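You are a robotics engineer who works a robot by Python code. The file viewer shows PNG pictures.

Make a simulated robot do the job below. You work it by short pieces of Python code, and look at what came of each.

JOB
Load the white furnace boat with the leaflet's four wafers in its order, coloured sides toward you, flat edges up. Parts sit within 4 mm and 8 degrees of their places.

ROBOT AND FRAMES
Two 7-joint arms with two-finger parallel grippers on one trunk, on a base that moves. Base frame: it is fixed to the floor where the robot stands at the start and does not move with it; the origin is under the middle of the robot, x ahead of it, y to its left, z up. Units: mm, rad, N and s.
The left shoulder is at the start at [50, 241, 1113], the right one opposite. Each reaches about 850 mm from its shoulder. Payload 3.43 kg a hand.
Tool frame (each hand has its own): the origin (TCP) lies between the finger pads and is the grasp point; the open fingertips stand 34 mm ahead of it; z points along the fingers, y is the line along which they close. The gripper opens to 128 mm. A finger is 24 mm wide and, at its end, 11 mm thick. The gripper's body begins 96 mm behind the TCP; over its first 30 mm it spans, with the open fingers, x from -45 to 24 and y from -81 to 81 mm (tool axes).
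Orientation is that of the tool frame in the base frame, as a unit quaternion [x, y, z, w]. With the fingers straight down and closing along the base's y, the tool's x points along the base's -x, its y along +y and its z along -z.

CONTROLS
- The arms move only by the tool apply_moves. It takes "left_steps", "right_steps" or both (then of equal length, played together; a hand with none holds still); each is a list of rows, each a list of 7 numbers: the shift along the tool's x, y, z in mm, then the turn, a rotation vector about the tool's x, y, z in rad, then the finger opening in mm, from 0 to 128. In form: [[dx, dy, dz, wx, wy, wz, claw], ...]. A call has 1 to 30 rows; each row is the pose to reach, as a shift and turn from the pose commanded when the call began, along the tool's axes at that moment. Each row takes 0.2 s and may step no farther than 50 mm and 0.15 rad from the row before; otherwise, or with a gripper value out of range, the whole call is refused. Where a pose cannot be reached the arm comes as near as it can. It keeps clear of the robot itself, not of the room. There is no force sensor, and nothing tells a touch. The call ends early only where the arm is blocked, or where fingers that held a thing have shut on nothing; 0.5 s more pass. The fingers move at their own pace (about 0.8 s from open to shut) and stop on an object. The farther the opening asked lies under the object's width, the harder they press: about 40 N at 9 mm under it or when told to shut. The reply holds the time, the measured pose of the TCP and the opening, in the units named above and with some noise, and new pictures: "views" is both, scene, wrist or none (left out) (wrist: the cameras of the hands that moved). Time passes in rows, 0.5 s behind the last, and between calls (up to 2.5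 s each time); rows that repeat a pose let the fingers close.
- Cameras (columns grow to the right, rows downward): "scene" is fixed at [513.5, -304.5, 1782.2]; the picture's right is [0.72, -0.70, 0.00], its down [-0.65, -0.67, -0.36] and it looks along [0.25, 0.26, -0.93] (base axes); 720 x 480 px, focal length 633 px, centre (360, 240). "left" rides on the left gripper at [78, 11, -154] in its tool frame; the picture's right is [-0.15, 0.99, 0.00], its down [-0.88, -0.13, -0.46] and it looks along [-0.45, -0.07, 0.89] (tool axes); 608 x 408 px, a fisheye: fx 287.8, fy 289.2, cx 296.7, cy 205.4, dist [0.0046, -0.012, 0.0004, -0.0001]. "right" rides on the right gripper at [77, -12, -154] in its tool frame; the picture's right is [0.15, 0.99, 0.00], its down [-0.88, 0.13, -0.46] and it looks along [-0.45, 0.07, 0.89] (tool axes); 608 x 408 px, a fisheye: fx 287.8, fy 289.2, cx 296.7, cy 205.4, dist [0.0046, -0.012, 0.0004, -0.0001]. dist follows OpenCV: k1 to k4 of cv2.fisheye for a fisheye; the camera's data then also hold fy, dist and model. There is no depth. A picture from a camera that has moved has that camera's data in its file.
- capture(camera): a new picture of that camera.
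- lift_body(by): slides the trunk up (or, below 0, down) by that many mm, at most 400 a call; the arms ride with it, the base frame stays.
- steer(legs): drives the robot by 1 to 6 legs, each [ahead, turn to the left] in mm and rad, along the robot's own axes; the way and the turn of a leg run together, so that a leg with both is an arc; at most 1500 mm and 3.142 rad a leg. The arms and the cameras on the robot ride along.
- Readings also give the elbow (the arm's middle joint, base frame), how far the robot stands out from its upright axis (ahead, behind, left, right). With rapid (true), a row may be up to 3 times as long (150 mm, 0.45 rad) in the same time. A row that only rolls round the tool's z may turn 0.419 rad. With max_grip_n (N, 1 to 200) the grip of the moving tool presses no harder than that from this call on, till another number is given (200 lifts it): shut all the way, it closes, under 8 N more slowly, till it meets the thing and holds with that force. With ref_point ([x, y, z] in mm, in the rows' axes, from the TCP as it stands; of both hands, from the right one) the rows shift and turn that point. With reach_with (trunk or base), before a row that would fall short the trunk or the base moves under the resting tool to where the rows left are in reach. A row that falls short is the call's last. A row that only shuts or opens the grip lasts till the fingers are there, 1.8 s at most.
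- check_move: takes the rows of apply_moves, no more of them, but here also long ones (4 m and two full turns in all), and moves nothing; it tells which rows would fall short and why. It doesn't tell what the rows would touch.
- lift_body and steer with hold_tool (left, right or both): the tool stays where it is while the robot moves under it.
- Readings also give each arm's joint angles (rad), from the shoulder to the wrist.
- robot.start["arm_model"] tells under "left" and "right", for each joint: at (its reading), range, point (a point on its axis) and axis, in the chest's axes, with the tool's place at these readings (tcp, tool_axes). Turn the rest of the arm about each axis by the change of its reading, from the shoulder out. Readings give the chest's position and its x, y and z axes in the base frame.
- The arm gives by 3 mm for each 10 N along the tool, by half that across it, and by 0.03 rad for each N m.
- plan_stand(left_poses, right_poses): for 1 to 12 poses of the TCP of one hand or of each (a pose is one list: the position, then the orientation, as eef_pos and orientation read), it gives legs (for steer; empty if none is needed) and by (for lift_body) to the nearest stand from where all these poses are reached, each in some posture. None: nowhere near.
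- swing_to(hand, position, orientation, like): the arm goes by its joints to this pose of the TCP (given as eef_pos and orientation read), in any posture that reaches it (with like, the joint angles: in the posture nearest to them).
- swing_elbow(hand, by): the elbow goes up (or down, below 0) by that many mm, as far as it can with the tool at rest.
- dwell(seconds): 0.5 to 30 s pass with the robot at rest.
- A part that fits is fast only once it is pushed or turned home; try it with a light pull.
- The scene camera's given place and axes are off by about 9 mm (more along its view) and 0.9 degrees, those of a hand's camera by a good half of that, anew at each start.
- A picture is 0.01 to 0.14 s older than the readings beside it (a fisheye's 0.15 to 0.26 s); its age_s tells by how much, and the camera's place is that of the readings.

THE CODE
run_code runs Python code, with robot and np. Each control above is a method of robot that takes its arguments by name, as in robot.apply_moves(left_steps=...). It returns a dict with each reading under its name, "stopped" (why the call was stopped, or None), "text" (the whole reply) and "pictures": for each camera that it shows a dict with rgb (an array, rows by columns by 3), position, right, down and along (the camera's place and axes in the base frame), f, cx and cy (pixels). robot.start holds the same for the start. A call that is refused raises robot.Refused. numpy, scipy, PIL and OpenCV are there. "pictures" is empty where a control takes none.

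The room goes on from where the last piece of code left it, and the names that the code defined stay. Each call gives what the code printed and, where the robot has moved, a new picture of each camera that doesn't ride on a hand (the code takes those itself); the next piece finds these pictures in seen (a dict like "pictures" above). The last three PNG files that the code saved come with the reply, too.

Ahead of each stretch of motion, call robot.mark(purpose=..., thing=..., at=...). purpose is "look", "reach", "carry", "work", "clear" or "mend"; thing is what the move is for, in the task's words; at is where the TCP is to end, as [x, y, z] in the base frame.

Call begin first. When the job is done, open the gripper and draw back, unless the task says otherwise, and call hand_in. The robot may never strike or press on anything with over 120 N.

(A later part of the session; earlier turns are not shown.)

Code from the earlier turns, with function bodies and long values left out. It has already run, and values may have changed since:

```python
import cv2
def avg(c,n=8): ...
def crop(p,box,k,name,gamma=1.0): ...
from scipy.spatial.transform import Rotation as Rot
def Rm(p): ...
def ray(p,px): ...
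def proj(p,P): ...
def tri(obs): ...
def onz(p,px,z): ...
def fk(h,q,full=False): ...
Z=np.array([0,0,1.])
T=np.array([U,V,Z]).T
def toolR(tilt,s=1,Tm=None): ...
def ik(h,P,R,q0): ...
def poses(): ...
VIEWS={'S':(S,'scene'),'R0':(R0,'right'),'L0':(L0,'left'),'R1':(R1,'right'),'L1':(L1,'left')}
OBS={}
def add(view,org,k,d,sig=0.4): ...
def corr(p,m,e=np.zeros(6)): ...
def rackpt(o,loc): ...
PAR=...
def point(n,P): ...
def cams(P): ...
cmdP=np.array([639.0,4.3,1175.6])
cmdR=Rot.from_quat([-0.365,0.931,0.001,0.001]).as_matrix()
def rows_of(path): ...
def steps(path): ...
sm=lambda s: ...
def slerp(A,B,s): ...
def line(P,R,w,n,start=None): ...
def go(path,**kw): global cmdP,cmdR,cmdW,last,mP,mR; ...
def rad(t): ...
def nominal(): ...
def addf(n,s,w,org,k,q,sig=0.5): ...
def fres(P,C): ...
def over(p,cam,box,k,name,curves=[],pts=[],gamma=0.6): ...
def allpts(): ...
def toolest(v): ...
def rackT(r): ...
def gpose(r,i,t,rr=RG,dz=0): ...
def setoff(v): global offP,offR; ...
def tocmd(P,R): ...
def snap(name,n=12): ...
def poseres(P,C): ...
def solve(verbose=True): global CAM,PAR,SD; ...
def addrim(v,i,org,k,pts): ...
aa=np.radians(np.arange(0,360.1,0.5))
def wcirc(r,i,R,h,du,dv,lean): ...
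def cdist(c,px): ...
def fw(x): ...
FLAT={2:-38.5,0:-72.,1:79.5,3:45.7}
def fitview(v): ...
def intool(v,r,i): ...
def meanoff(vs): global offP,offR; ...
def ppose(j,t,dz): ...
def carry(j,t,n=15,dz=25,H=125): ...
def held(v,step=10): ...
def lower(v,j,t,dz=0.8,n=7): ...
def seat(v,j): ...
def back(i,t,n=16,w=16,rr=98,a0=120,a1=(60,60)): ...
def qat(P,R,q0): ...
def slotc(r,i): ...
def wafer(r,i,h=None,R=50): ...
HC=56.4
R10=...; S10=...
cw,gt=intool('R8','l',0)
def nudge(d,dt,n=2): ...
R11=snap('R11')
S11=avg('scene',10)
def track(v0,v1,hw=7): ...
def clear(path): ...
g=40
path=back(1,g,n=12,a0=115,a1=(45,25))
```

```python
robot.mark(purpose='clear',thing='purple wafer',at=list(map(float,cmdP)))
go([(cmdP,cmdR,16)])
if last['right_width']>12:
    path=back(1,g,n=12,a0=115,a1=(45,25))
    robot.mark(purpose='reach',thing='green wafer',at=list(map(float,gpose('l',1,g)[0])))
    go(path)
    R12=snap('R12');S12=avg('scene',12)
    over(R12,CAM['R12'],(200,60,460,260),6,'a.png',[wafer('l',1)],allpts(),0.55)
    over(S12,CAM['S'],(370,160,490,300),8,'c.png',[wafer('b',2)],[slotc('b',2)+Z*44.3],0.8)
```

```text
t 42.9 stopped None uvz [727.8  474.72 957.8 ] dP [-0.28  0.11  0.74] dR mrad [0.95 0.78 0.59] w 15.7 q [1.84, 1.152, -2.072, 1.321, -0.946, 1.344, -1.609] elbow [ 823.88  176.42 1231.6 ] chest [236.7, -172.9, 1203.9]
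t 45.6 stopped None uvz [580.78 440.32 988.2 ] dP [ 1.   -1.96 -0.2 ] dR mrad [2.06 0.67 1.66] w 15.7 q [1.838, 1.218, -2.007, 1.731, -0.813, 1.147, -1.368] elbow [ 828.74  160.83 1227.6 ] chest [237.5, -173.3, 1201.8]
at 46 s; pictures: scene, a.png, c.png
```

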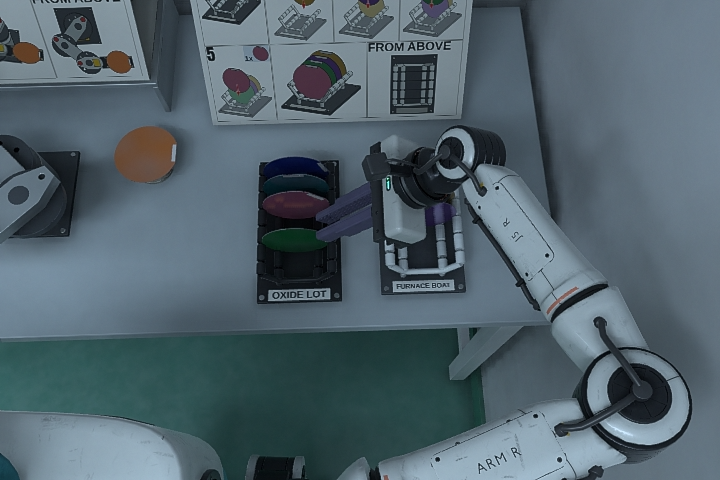

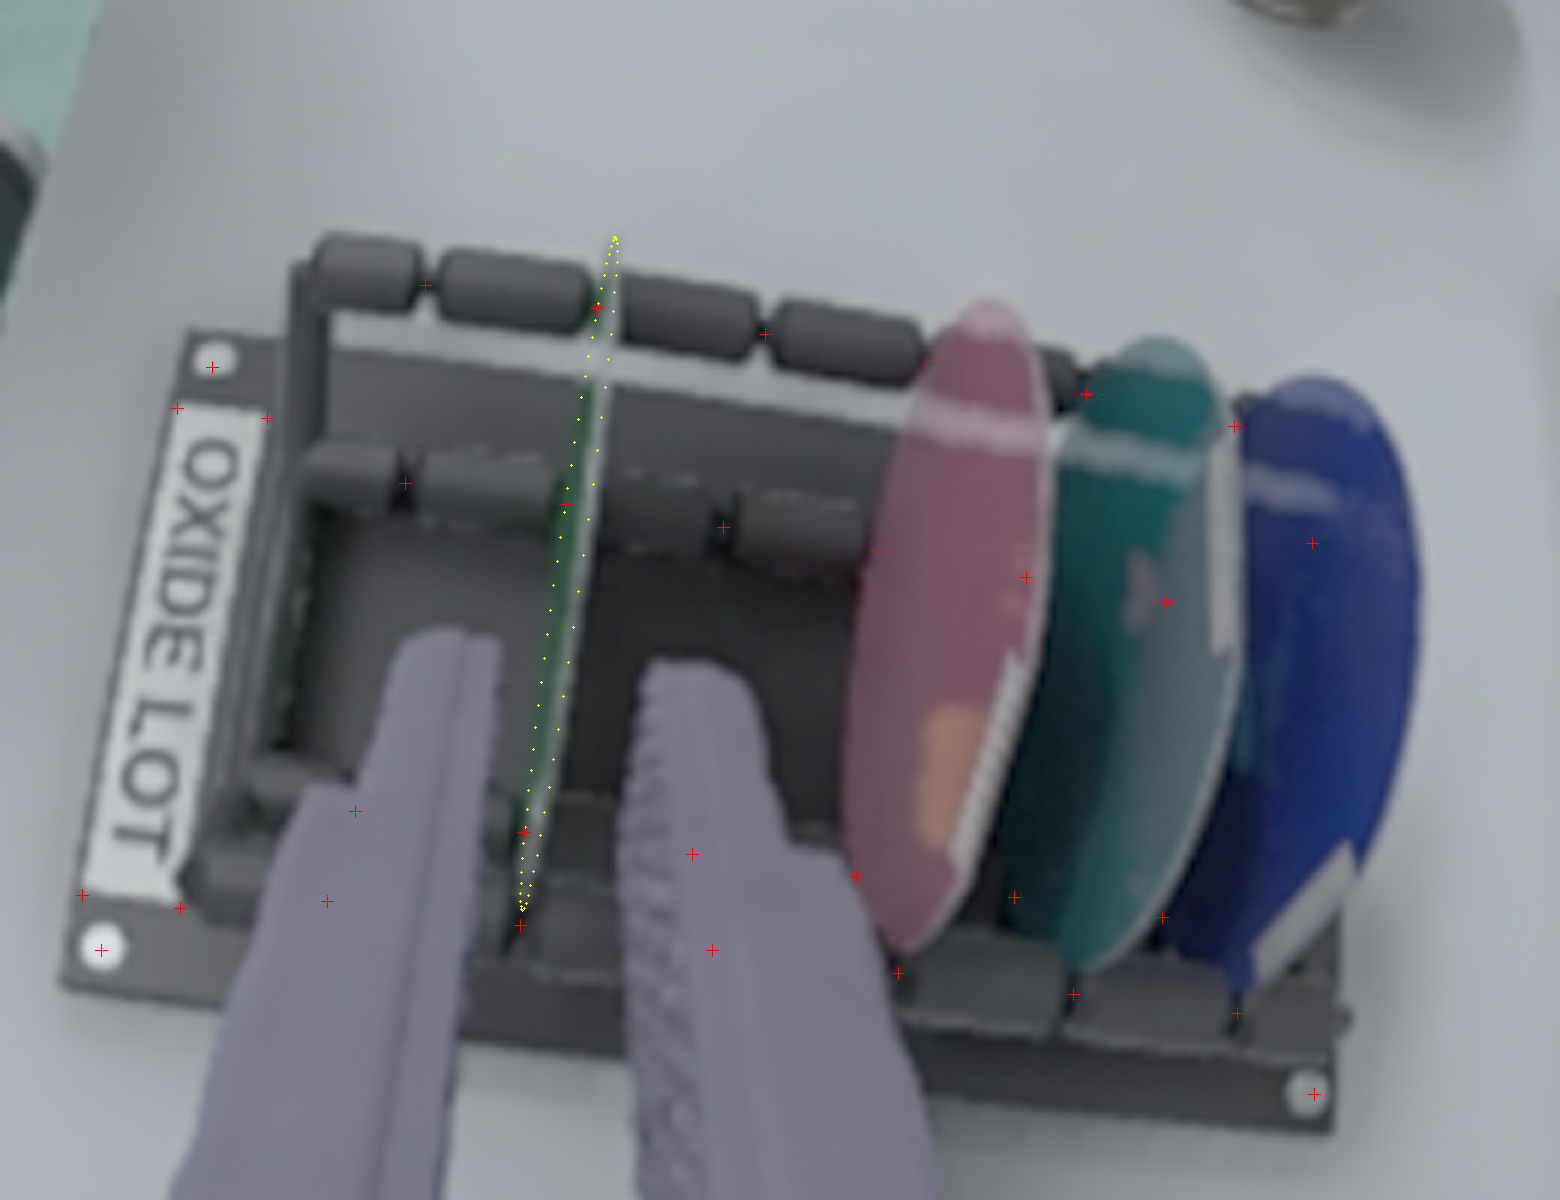

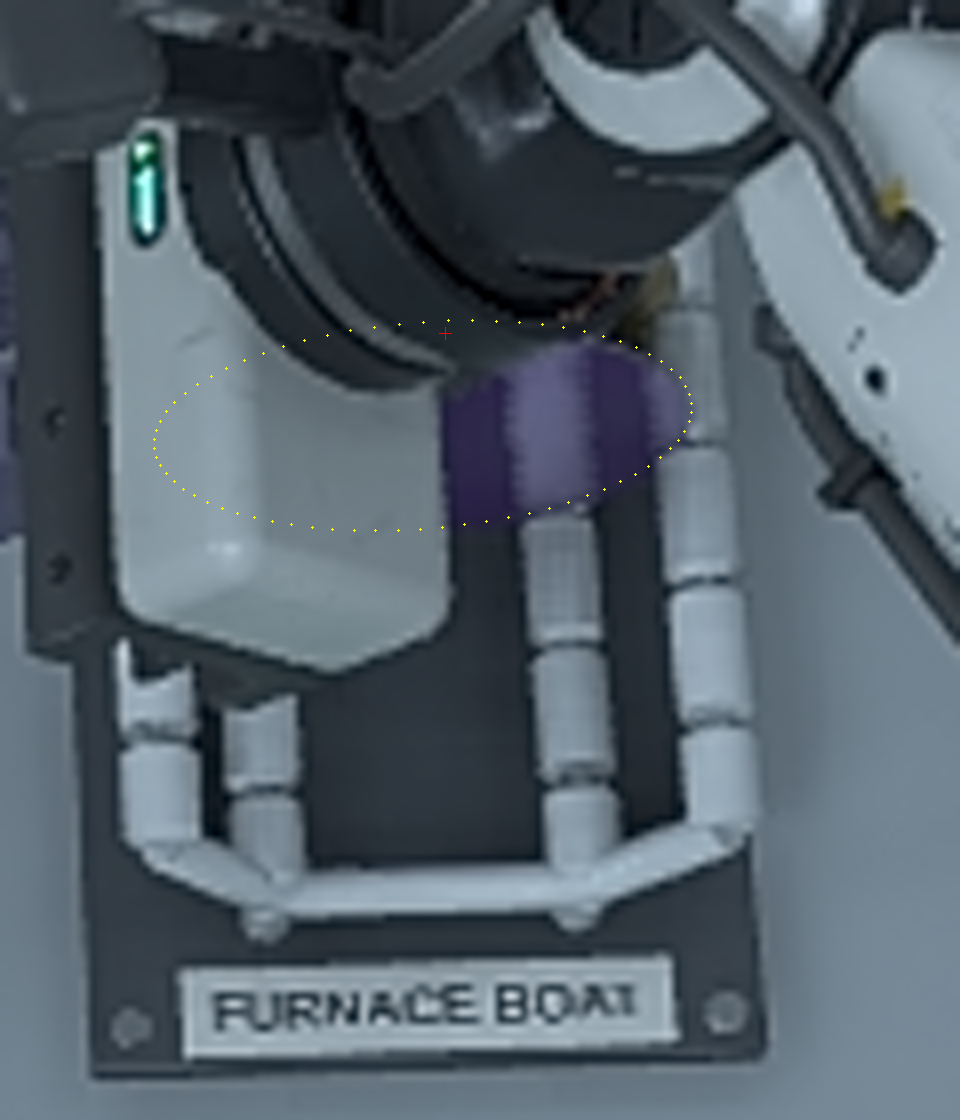

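```python
add('R12',(200,60),6,dict(lsFL=(215,359),lsFR=(102,947),lsBR=(1307,1093),llFL=(179,402),llFR=(83,891),llBL=(268,412),llBR=(179,904),lUL0=(429,281),lUL2=(765,331),lLL0=(406,479),lLL2=(722,524),lUR4=(1069,996),lUR5=(1235,1013)))
CT,a_,b_=nominal();solve(False);c12,_=intool('R12','l',1);setoff('R12')
def angof(v,r,i,org,k,q,rr=46.5):
    c=proj(CAM[v],slotc(r,i)+(np.c_[rr*np.sin(aa),0*aa-0.8,rr*np.cos(aa)])@rackT(r).T);px=np.array(org)+np.array(q)/k-0.5
    d=np.linalg.norm(c-px,axis=1);d[np.cos(aa)<-0.3]=99;j=np.argmin(d);return round((np.degrees(aa[j])+180)%360-180,1),d[j].round(1)
for i,qs in [(3,[(1015,655),(955,865)]),(4,[(1220,430),(1222,652)]),(5,[(1352,855),(1256,968)])]: print(i,[angof('R12','l',i,(200,60),6,q) for q in qs])
if abs(c12[1])<3:
    P,R=tocmd(*gpose('l',1,g))
    path=line(P,R,16,5)+[(P,R,0)]
    robot.mark(purpose='reach',thing='green wafer',at=list(map(float,P)))
    go(path,max_grip_n=20)
    R13=snap('R13')
    over(R13,CAM['R13'],(190,80,470,310),5,'a.png',[wafer('l',1)],allpts(),0.55)
```

```text
right [ 2.88 -1.9   5.97 -1.83 -1.64  3.25] +- [0.25 0.27 0.51 1.   1.15 1.  ]
b [707.36 461.42 -21.33] +- [0.28 0.26 1.21]
l [518.15 486.01 -21.55] +- [0.3  0.25 1.25]
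zp [856.63] +- [0.35]
rail [51.82 46.61 30.02 15.24] +- [0.09 0.17 0.08 0.2 ]
pitch [28.37 28.35] +- [0.07 0.06]
S rms 0.33 [('bUL0', array([0.4, 1.4]))]
R0 rms 0.48 []
L0 rms 0.33 []
R1 rms 0.27 []
L1 rms 0.39 []
R2 rms 0.64 [('llFR', array([-0.3, -1.3])), ('bsFR', array([0.7, 1.2])), ('bUL2', array([ 0.3, -1.8])), ('bUR2', array([ 1.2, -1.2]))]
R3 rms 0.3 []
R4 rms 0.36 []
R5 rms 0.28 []
R6 rms 0.34 []
R7 rms 0.4 []
R8 rms 0.43 []
R9 rms 0.18 []
R10 rms 0.25 []
R11 rms 0.26 []
R12 rms 0.26 []
slot centre in tool [ 1.15 -0.36 98.54] normal [ -4.4  999.98   4.  ] tilt 39.83
off [ 1.84 -0.2  -0.43] [ 2.6  -0.91  3.21]
3 [(np.float64(25.0), np.float64(0.2)), (np.float64(64.5), np.float64(0.0))]
4 [(np.float64(-23.0), np.float64(0.9)), (np.float64(19.0), np.float64(0.3))]
5 [(np.float64(49.5), np.float64(1.0)), (np.float64(90.5), np.float64(0.6))]
t 47.7 stopped None uvz [548.96 442.6  954.6 ] dP [-0.9  -0.36  0.54] dR mrad [-2.25 -2.2   6.16] w 0.2 q [1.791, 1.147, -2.065, 1.761, -0.815, 1.011, -1.361] elbow [ 823.63  179.97 1223.6 ] chest [237.4, -173.2, 1202.0]
at 48 s; pictures: scene, a.png
```

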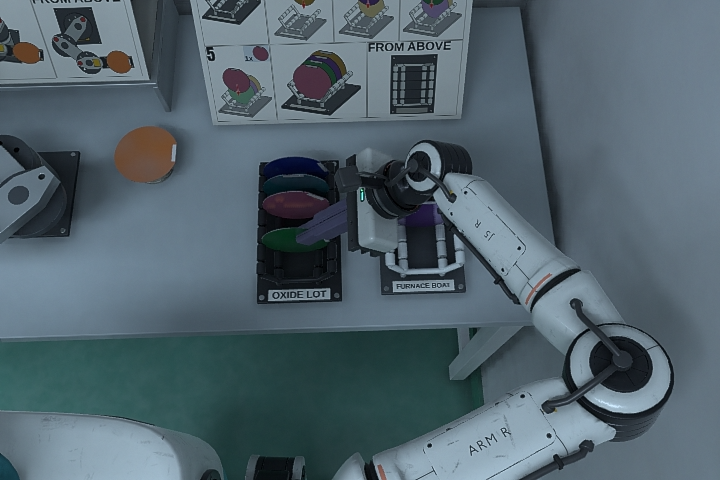

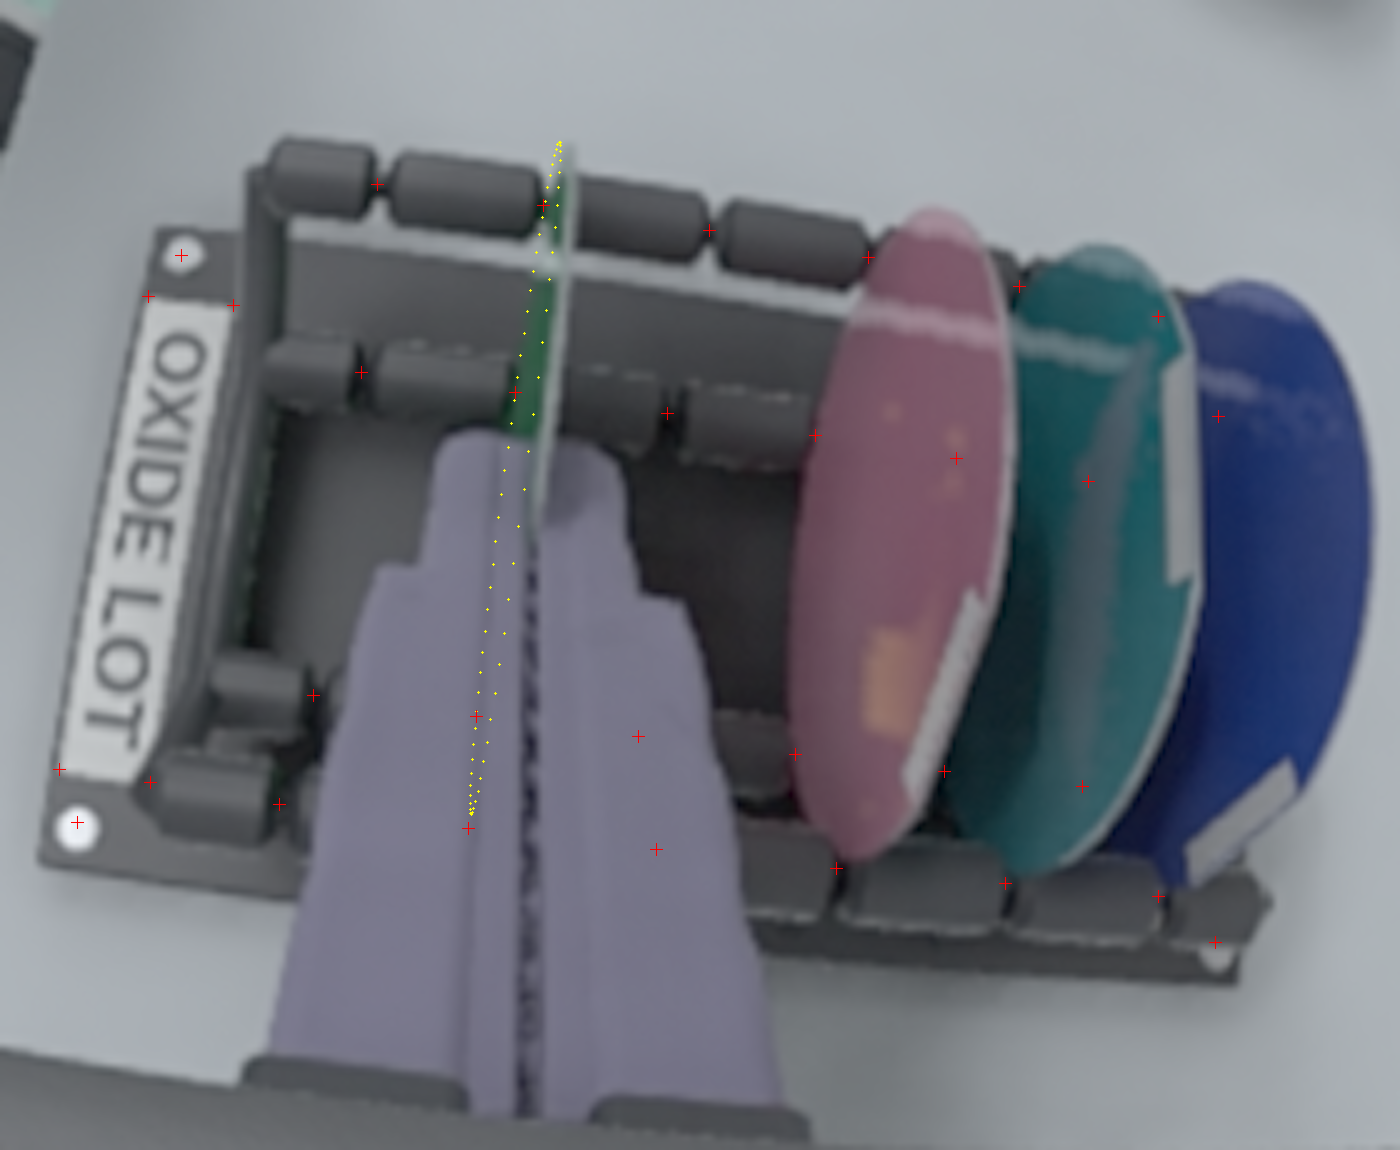

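```python
add('R13',(190,80),5,dict(lsFL=(183,255),lsFR=(77,829),llFL=(148,296),llBL=(234,308),llFR=(58,775),lUL0=(380,185),lUL2=(713,232),lUL3=(873,259),lLL0=(365,375),lLL2=(671,416),lLR0=(317,700),lUR0=(284,808),lUR3=(838,878),lUR4=(1012,893),lUR5=(1166,905)))
CT,a_,b_=nominal();solve(False);cw,gt=intool('R13','l',1);setoff('R13');cw[1]=0.15
for i,qs in [(3,[(973,595),(915,792)]),(4,[(1173,360),(1180,580)]),(5,[(1290,775),(1190,865)])]: print(i,[angof('R13','l',i,(190,80),5,q) for q in qs])
FLAT[1]=80.
meanoff(['R5','R9','R3','R8']);pt=gt-FLAT[1]
path=carry(1,pt,n=19,dz=26);print(steps(path).max(0));print(np.array([T.T@(P+R@cw) for P,R,w in path]).T.round(0));clear(path)
c=robot.check_move(right_steps=rows_of(path))['text'];print(c)
if 'every row' in c:
    robot.mark(purpose='carry',thing='green wafer',at=list(map(float,ppose(1,pt,0)[0])))
    go(path)
    R14=snap('R14');S14=avg('scene',10)
    over(R14,CAM['R14'],(200,30,430,240),6,'a.png',[held('R14')],allpts(),1)
    over(S14,CAM['S'],(370,150,490,300),7,'c.png',[held('R14')],[],0.8)
```

```text
right [ 2.84 -2.04  6.19 -1.95 -1.96  2.82] +- [0.24 0.26 0.46 0.95 1.09 0.97]
b [707.37 461.36 -21.09] +- [0.28 0.26 1.18]
l [518.22 485.9  -21.35] +- [0.28 0.24 1.18]
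zp [856.75] +- [0.33]
rail [51.82 46.56 30.   15.22] +- [0.09 0.16 0.08 0.19]
pitch [28.36 28.32] +- [0.07 0.05]
S rms 0.33 [('bUL0', array([0.4, 1.4]))]
R0 rms 0.47 []
L0 rms 0.34 []
R1 rms 0.27 []
L1 rms 0.39 []
R2 rms 0.64 [('llFR', array([-0.3, -1.2])), ('bsFR', array([0.7, 1.2])), ('bUL2', array([ 0.3, -1.8])), ('bUR2', array([ 1.2, -1.2]))]
R3 rms 0.31 []
R4 rms 0.36 []
R5 rms 0.29 []
R6 rms 0.34 []
R7 rms 0.39 []
R8 rms 0.42 []
R9 rms 0.18 []
R10 rms 0.25 []
R11 rms 0.26 []
R12 rms 0.25 []
R13 rms 0.31 []
slot centre in tool [-1.01 -0.42 51.68] normal [  2.56 999.99  -3.91] tilt 39.89
off [ 0.23  0.4  -0.61] [-2.08 -2.76  3.96]
3 [(np.float64(25.5), np.float64(0.4)), (np.float64(63.0), np.float64(1.4))]
4 [(np.float64(-20.5), np.float64(0.1)), (np.float64(18.5), np.float64(0.4))]
5 [(np.float64(50.5), np.float64(1.6)), (np.float64(90.0), np.float64(0.8))]
[19.01  0.14]
[[ 517.  518.  519.  523.  531.  542.  558.  578.  600.  623.  646.  665.  681.  693.  700.  704.  705.  706.  706.]
 [ 444.  444.  444.  444.  444.  443.  443.  443.  443.  443.  444.  445.  446.  447.  447.  447.  447.  447.  447.]
 [ 916.  924.  935.  949.  965.  980.  993. 1003. 1009. 1011. 1008. 1001.  992.  980.  968.  957.  948.  942.  940.]]
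[[  86.   90.   97.  106.  114.  115.  111.  104.   96.   87.   76.   64.   50.   33.   18.    5.   -4.   -9.  -11.]
 [ -30.  -24.  -15.   -0.   18.   38.   57.   72.   85.   97.  106.  113.  118.  120.  116.  109.  101.   98.   97.]
 [  52.   58.   69.   85.  106.  130.  154.  174.  190.  199.  201.  197.  181.  163.  147.  134.  126.  121.  120.]
 [ 103.  110.  119.  132.  150.  171.  188.  200.  206.  205.  197.  182.  157.  127.  100.   78.   63.   57.   55.]
 [ 550.  550.  552.  554.  558.  566.  577.  590.  605.  621.  636.  649.  659.  666.  669.  671.  671.  672.  672.]
 [ 443.  443.  443.  443.  443.  443.  442.  442.  442.  443.  444.  445.  446.  447.  448.  448.  448.  448.  448.]
 [ 957.  964.  976.  991. 1008. 1026. 1041. 1053. 1061. 1063. 1059. 1050. 1038. 1024. 1009.  996.  987.  981.  979.]]
every row is in reach
t 51.8 stopped None uvz [672.43 448.81 979.5 ] dP [0.81 1.23 0.95] dR mrad [ 0.96 -0.84  1.57] w 0.2 q [2.028, 0.63, -2.306, 1.883, -1.689, 1.655, -0.497] elbow [ 721.52  282.97 1304.3 ] chest [237.4, -173.2, 1202.2]
at 52 s; pictures: scene, a.png, c.png
```

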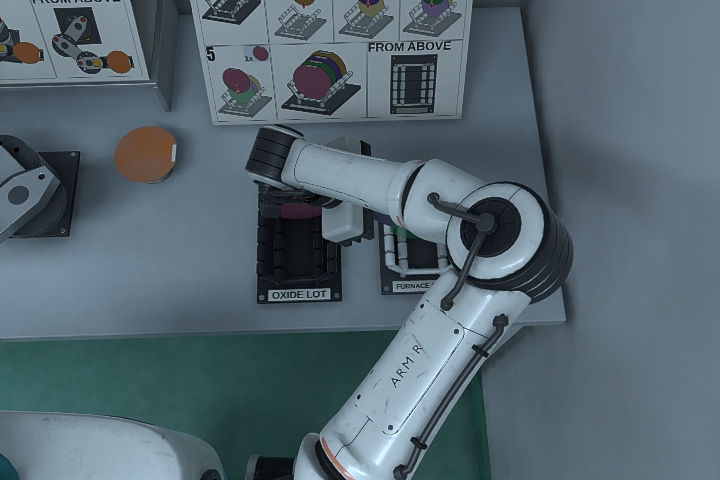

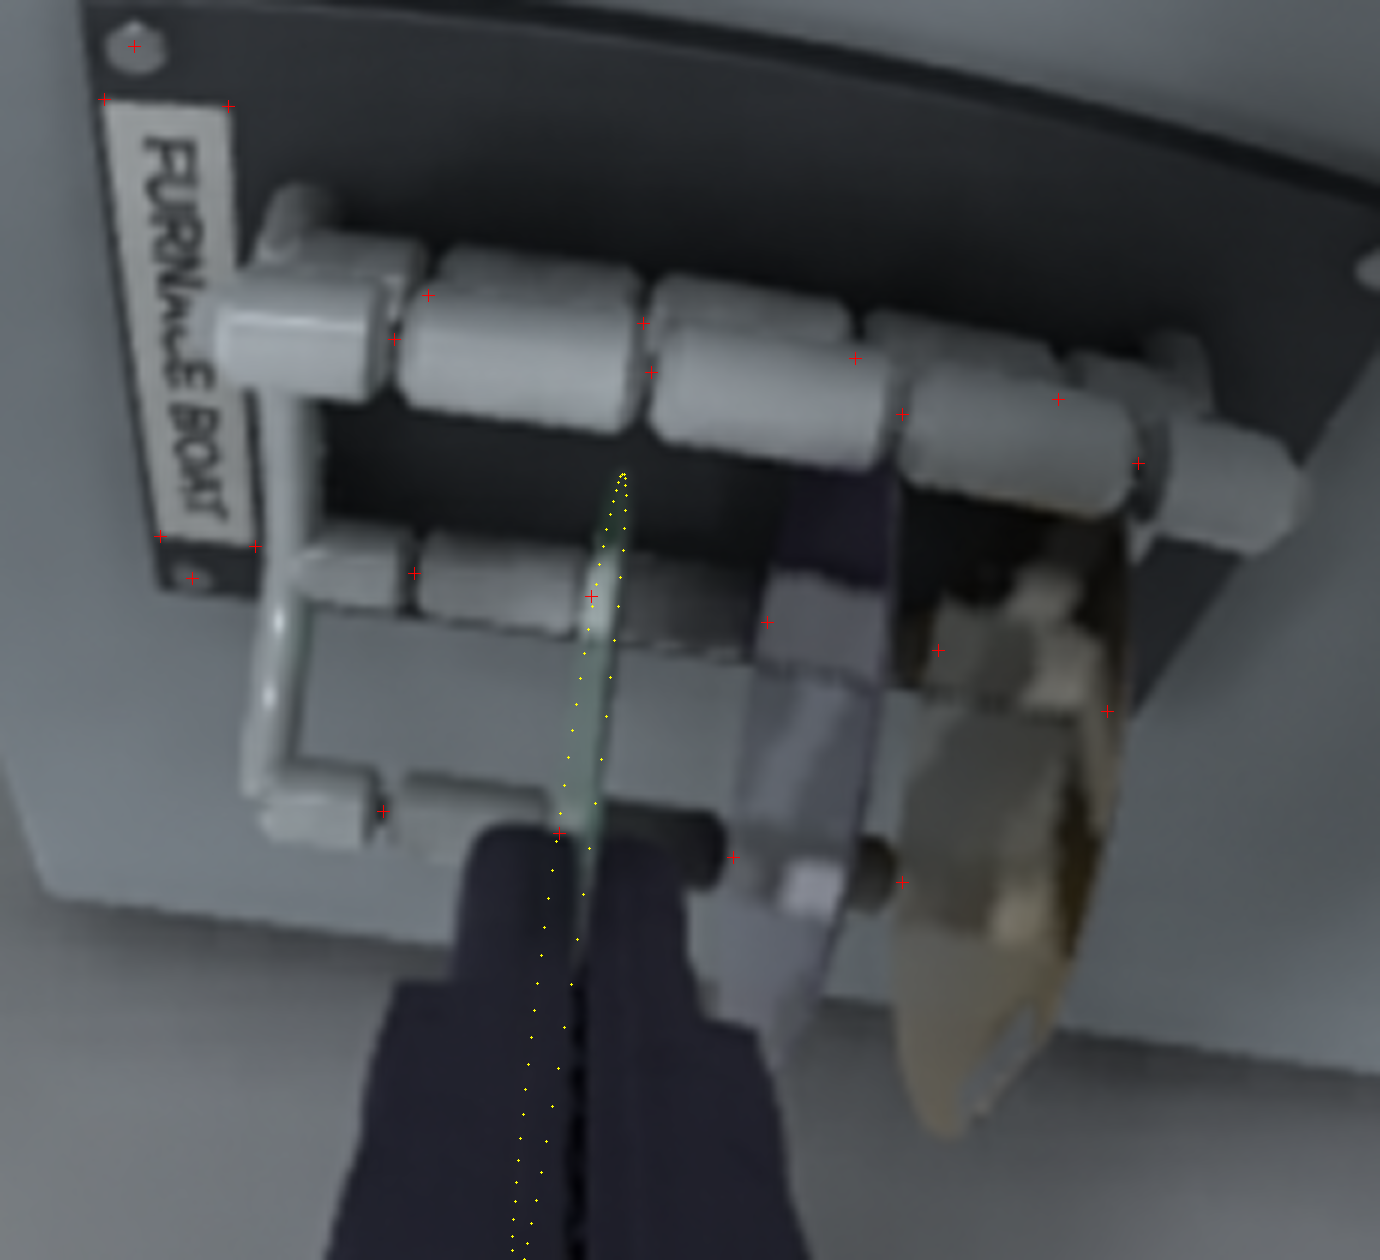

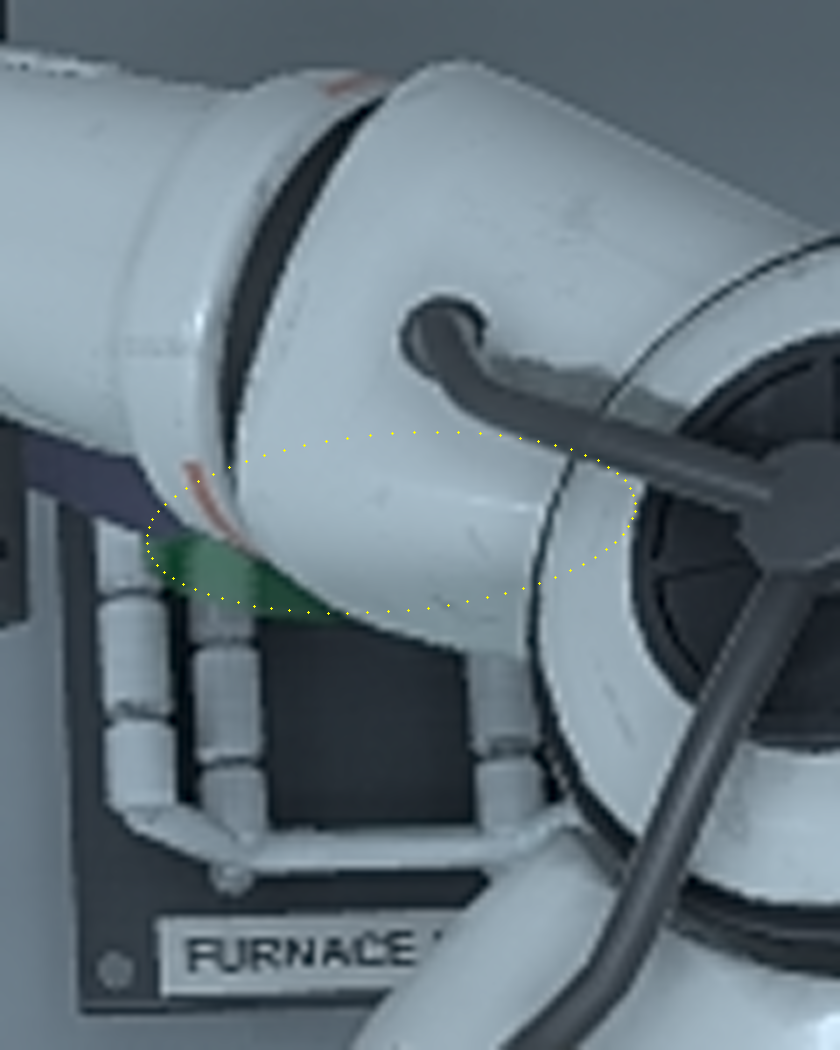

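```python
add('R14',(200,30),6,dict(bsFL=(136,48),blFL=(104,100),blBL=(230,107),blFR=(162,537),blBR=(256,545),bsFR=(193,580),bUL=[(390,342),(647,376),(899,417),(1138,464)],bLR0=(412,573),bUR0=(381,812)))
CT,a_,b_=nominal();solve(False);cw,gt=intool('R13','l',1);cw[1]=0.05;intool('R14','b',1);seat('R14',1)
P,R=toolest('R14');d=rackT('b').T@(P+R@cw-slotc('b',1))
print([(n,(proj(CAM['R14'],point(n,PAR))[0]-o[0]).round(1).tolist()) for (vv,n),o in OBS.items() if vv=='R14'])
if np.abs(d[:2]).max()<4:
    pt=gt-FLAT[1];path=lower('R14',1,pt,dz=0.3)
    robot.mark(purpose='carry',thing='green wafer',at=list(map(float,path[-1][0])))
    go(path)
    R15=snap('R15');track('R14','R15');fitview('R15');intool('R15','b',1);seat('R15',1)
    over(R15,CAM['R15'],(195,55,445,270),6,'a.png',[wafer('b',1),wafer('b',2),wafer('b',3)],allpts(),0.8)
```

```text
right [ 2.92 -1.99  6.04 -2.01 -1.65  2.27] +- [0.23 0.26 0.42 0.92 1.03 0.92]
b [707.39 461.57 -20.44] +- [0.27 0.25 1.12]
l [518.19 486.   -20.67] +- [0.27 0.24 1.14]
zp [856.81] +- [0.32]
rail [51.84 46.62 30.01 15.22] +- [0.08 0.15 0.08 0.18]
pitch [28.39 28.33] +- [0.06 0.05]
S rms 0.34 [('bUL0', array([0.4, 1.4]))]
R0 rms 0.47 []
L0 rms 0.34 []
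R1 rms 0.27 []
L1 rms 0.39 []
R2 rms 0.64 [('llFR', array([-0.3, -1.3])), ('bsFR', array([0.8, 1.2])), ('bUL2', array([ 0.3, -1.8])), ('bUR2', array([ 1.2, -1.1]))]
R3 rms 0.31 []
R4 rms 0.36 []
R5 rms 0.29 []
R6 rms 0.33 []
R7 rms 0.4 []
R8 rms 0.42 []
R9 rms 0.18 []
R10 rms 0.26 []
R11 rms 0.26 []
R12 rms 0.25 []
R13 rms 0.31 []
R14 rms 0.2 []
slot centre in tool [-1.01 -0.4  51.66] normal [  3.06 999.99  -3.55] tilt 39.89
slot centre in tool [15.77  0.75 72.54] normal [   2.1  1000.      1.04] tilt -40.16
wafer centre rel. to seat [-0.65 -0.76 26.77]
[('bsFL', [-0.4, -0.0]), ('blFL', [-0.0, 0.1]), ('blBL', [-0.2, 0.1]), ('blFR', [-0.2, -0.0]), ('blBR', [-0.0, 0.2]), ('bsFR', [-0.1, -0.2]), ('bUL0', [0.3, -0.2]), ('bUL1', [0.2, -0.3]), ('bUL2', [0.0, -0.1]), ('bUL3', [-0.4, 0.2]), ('bLR0', [0.1, 0.0]), ('bUR0', [0.2, -0.1])]
off [ 0.73 -0.36  0.27] [-0.48  0.22  2.02]
t 53.3 stopped None uvz [673.97 448.45 954.3 ] dP [1.65 0.08 2.2 ] dR mrad [ 3.09 -1.71  0.64] w 0.2 q [1.936, 0.642, -2.269, 1.864, -1.754, 1.662, -0.478] elbow [ 728.69  293.96 1281.8 ] chest [237.2, -173.4, 1201.6]
R15 e [-1.01  0.1  -0.3   2.04  0.05 -1.8 ] rms 0.32 []
slot centre in tool [ 0.81 -0.34 53.53] normal [   0.87 1000.      2.53] tilt -40.12
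wafer centre rel. to seat [0.19 0.38 2.59]
at 53 s; pictures: scene, a.png
```

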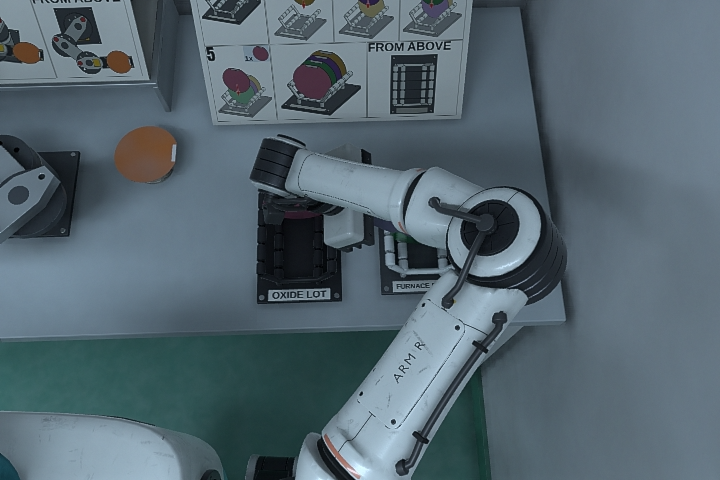

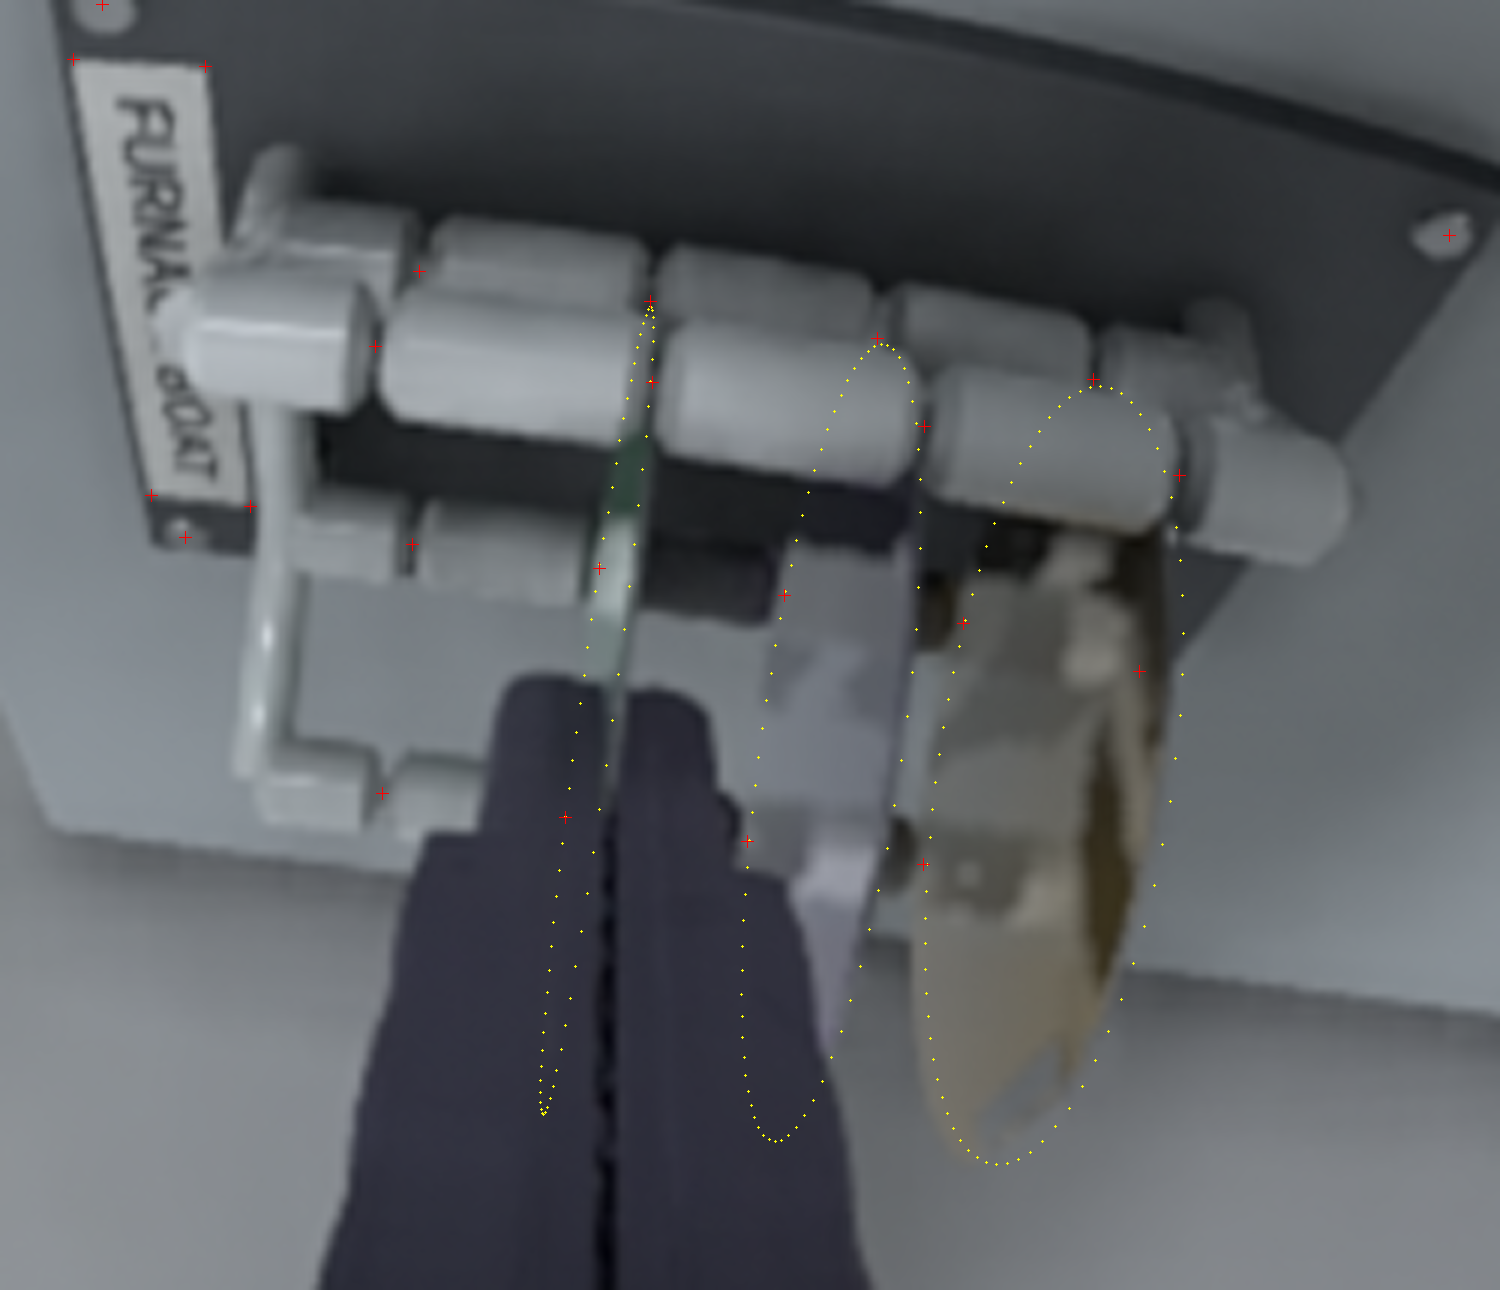

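```python
P=cmdP+T@np.array([0,-0.2,-1.2])
robot.mark(purpose='clear',thing='green wafer',at=list(map(float,P)))
go([(P,cmdR,0),(P,cmdR,16)])
g=24;FLAT[3]=44.8
meanoff(['R2','R3','R4','R12','R13'])
path=back(3,g,n=15,a0=110,a1=(45,35));print(steps(path).max(0));clear(path)
c=robot.check_move(right_steps=rows_of(path))['text'];print(c)
R16=snap('R16');track('R15','R16');fitview('R16');seat('R16',1)
over(R16,CAM['R16'],(195,55,445,270),6,'a.png',[wafer('b',1),wafer('b',2),wafer('b',3)],[slotc('b',1)+rackT('b')@rad(d)*50 for d in(-20,20)],0.8)
```

```text
t 54.2 stopped None uvz [672.39 447.96 951.2 ] dP [ 0.07 -0.22  0.3 ] dR mrad [ 0.03 -0.85  1.5 ] w 16.1 q [1.929, 0.639, -2.271, 1.862, -1.754, 1.658, -0.475] elbow [ 728.97  295.43 1281.8 ] chest [237.3, -173.3, 1201.5]
[21.68  0.12]
[[ -29.  -20.   -5.   14.   35.   55.   73.   88.  100.  107.  111.  112.  112.  111.  110.]
 [  80.   86.   92.   96.   94.   87.   81.   74.   66.   56.   45.   34.   24.   17.   14.]
 [ 104.  113.  127.  147.  169.  184.  195.  198.  194.  183.  167.  150.  135.  124.  120.]
 [  30.   43.   66.   95.  128.  152.  169.  181.  185.  182.  175.  165.  156.  149.  146.]
 [ 671.  668.  662.  654.  643.  629.  614.  599.  585.  574.  566.  561.  559.  558.  558.]
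 [ 448.  448.  448.  448.  448.  452.  460.  472.  483.  492.  498.  499.  499.  499.  499.]
 [ 954.  964.  978.  996. 1014. 1031. 1043. 1049. 1049. 1044. 1035. 1023. 1013. 1006. 1003.]]
every row is in reach
R16 e [-0.02 -1.78  0.79 -0.7   0.82 -1.03] rms 0.53 [('bUL2', array([-1.,  1.]))]
wafer centre rel. to seat [ 0.25 -0.33 -2.2 ]
at 54 s; pictures: scene, a.png
```

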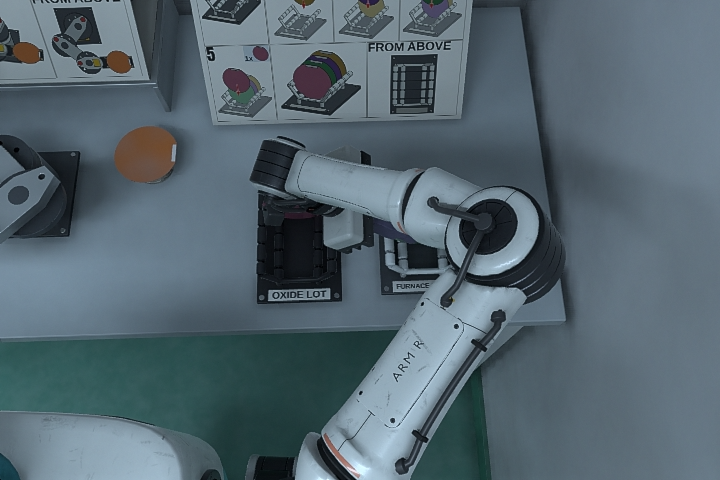

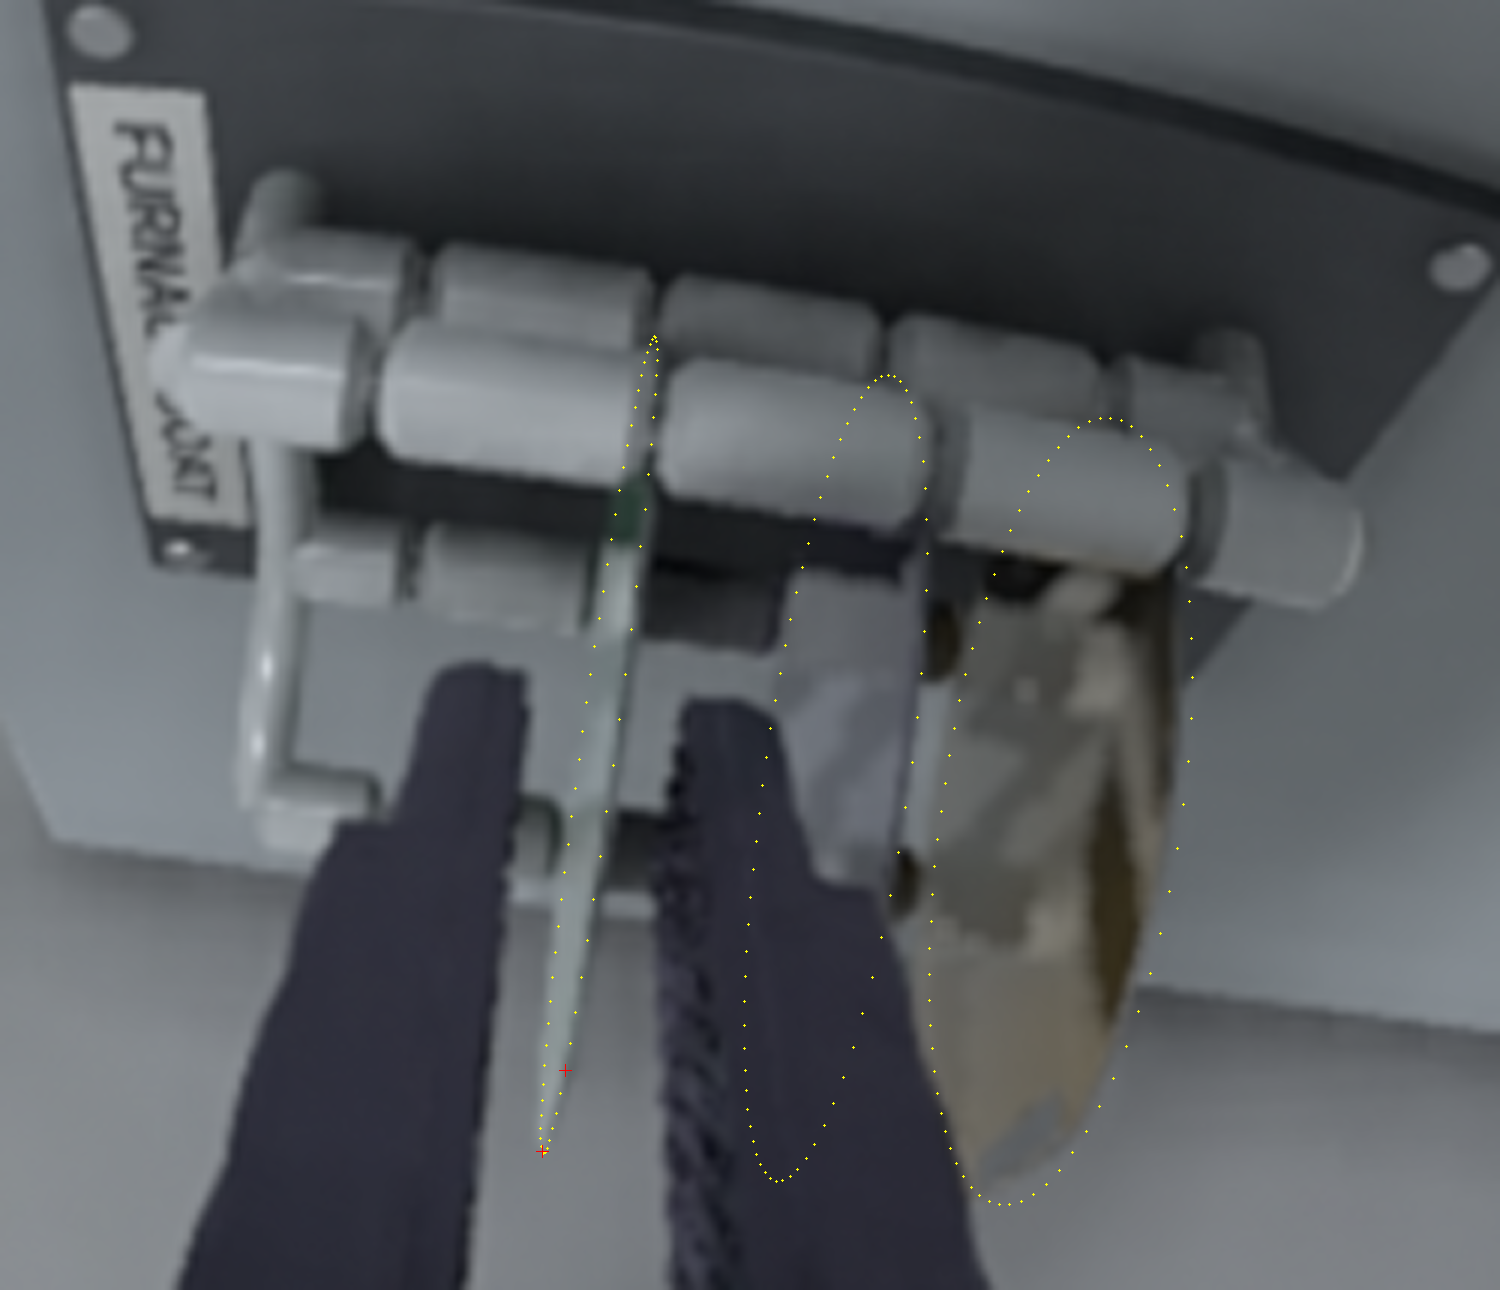

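```python
for k in [k for k in OBS if k[0]=='R16']: OBS.pop(k)
robot.mark(purpose='reach',thing='pink wafer',at=list(map(float,gpose('l',3,g)[0])))
go(path)
R17=snap('R17');S17=avg('scene',12)
over(R17,CAM['R17'],(150,60,420,260),5,'a.png',[wafer('l',3)],allpts(),0.55)
over(S17,CAM['S'],(370,160,490,300),8,'c.png',[wafer('b',1)],[slotc('b',j)+Z*44.3 for j in (1,2,3)],0.8)
```

```text
t 57.5 stopped None uvz [ 558.07  497.66 1003.7 ] dP [ 0.5  -1.62  0.73] dR mrad [-0.39 -2.99  4.24] w 16.1 q [1.806, 0.958, -1.847, 1.616, -1.077, 1.267, -1.07] elbow [ 793.26  229.54 1243.  ] chest [237.5, -173.2, 1202.2]
at 57 s; pictures: scene, a.png, c.png
```

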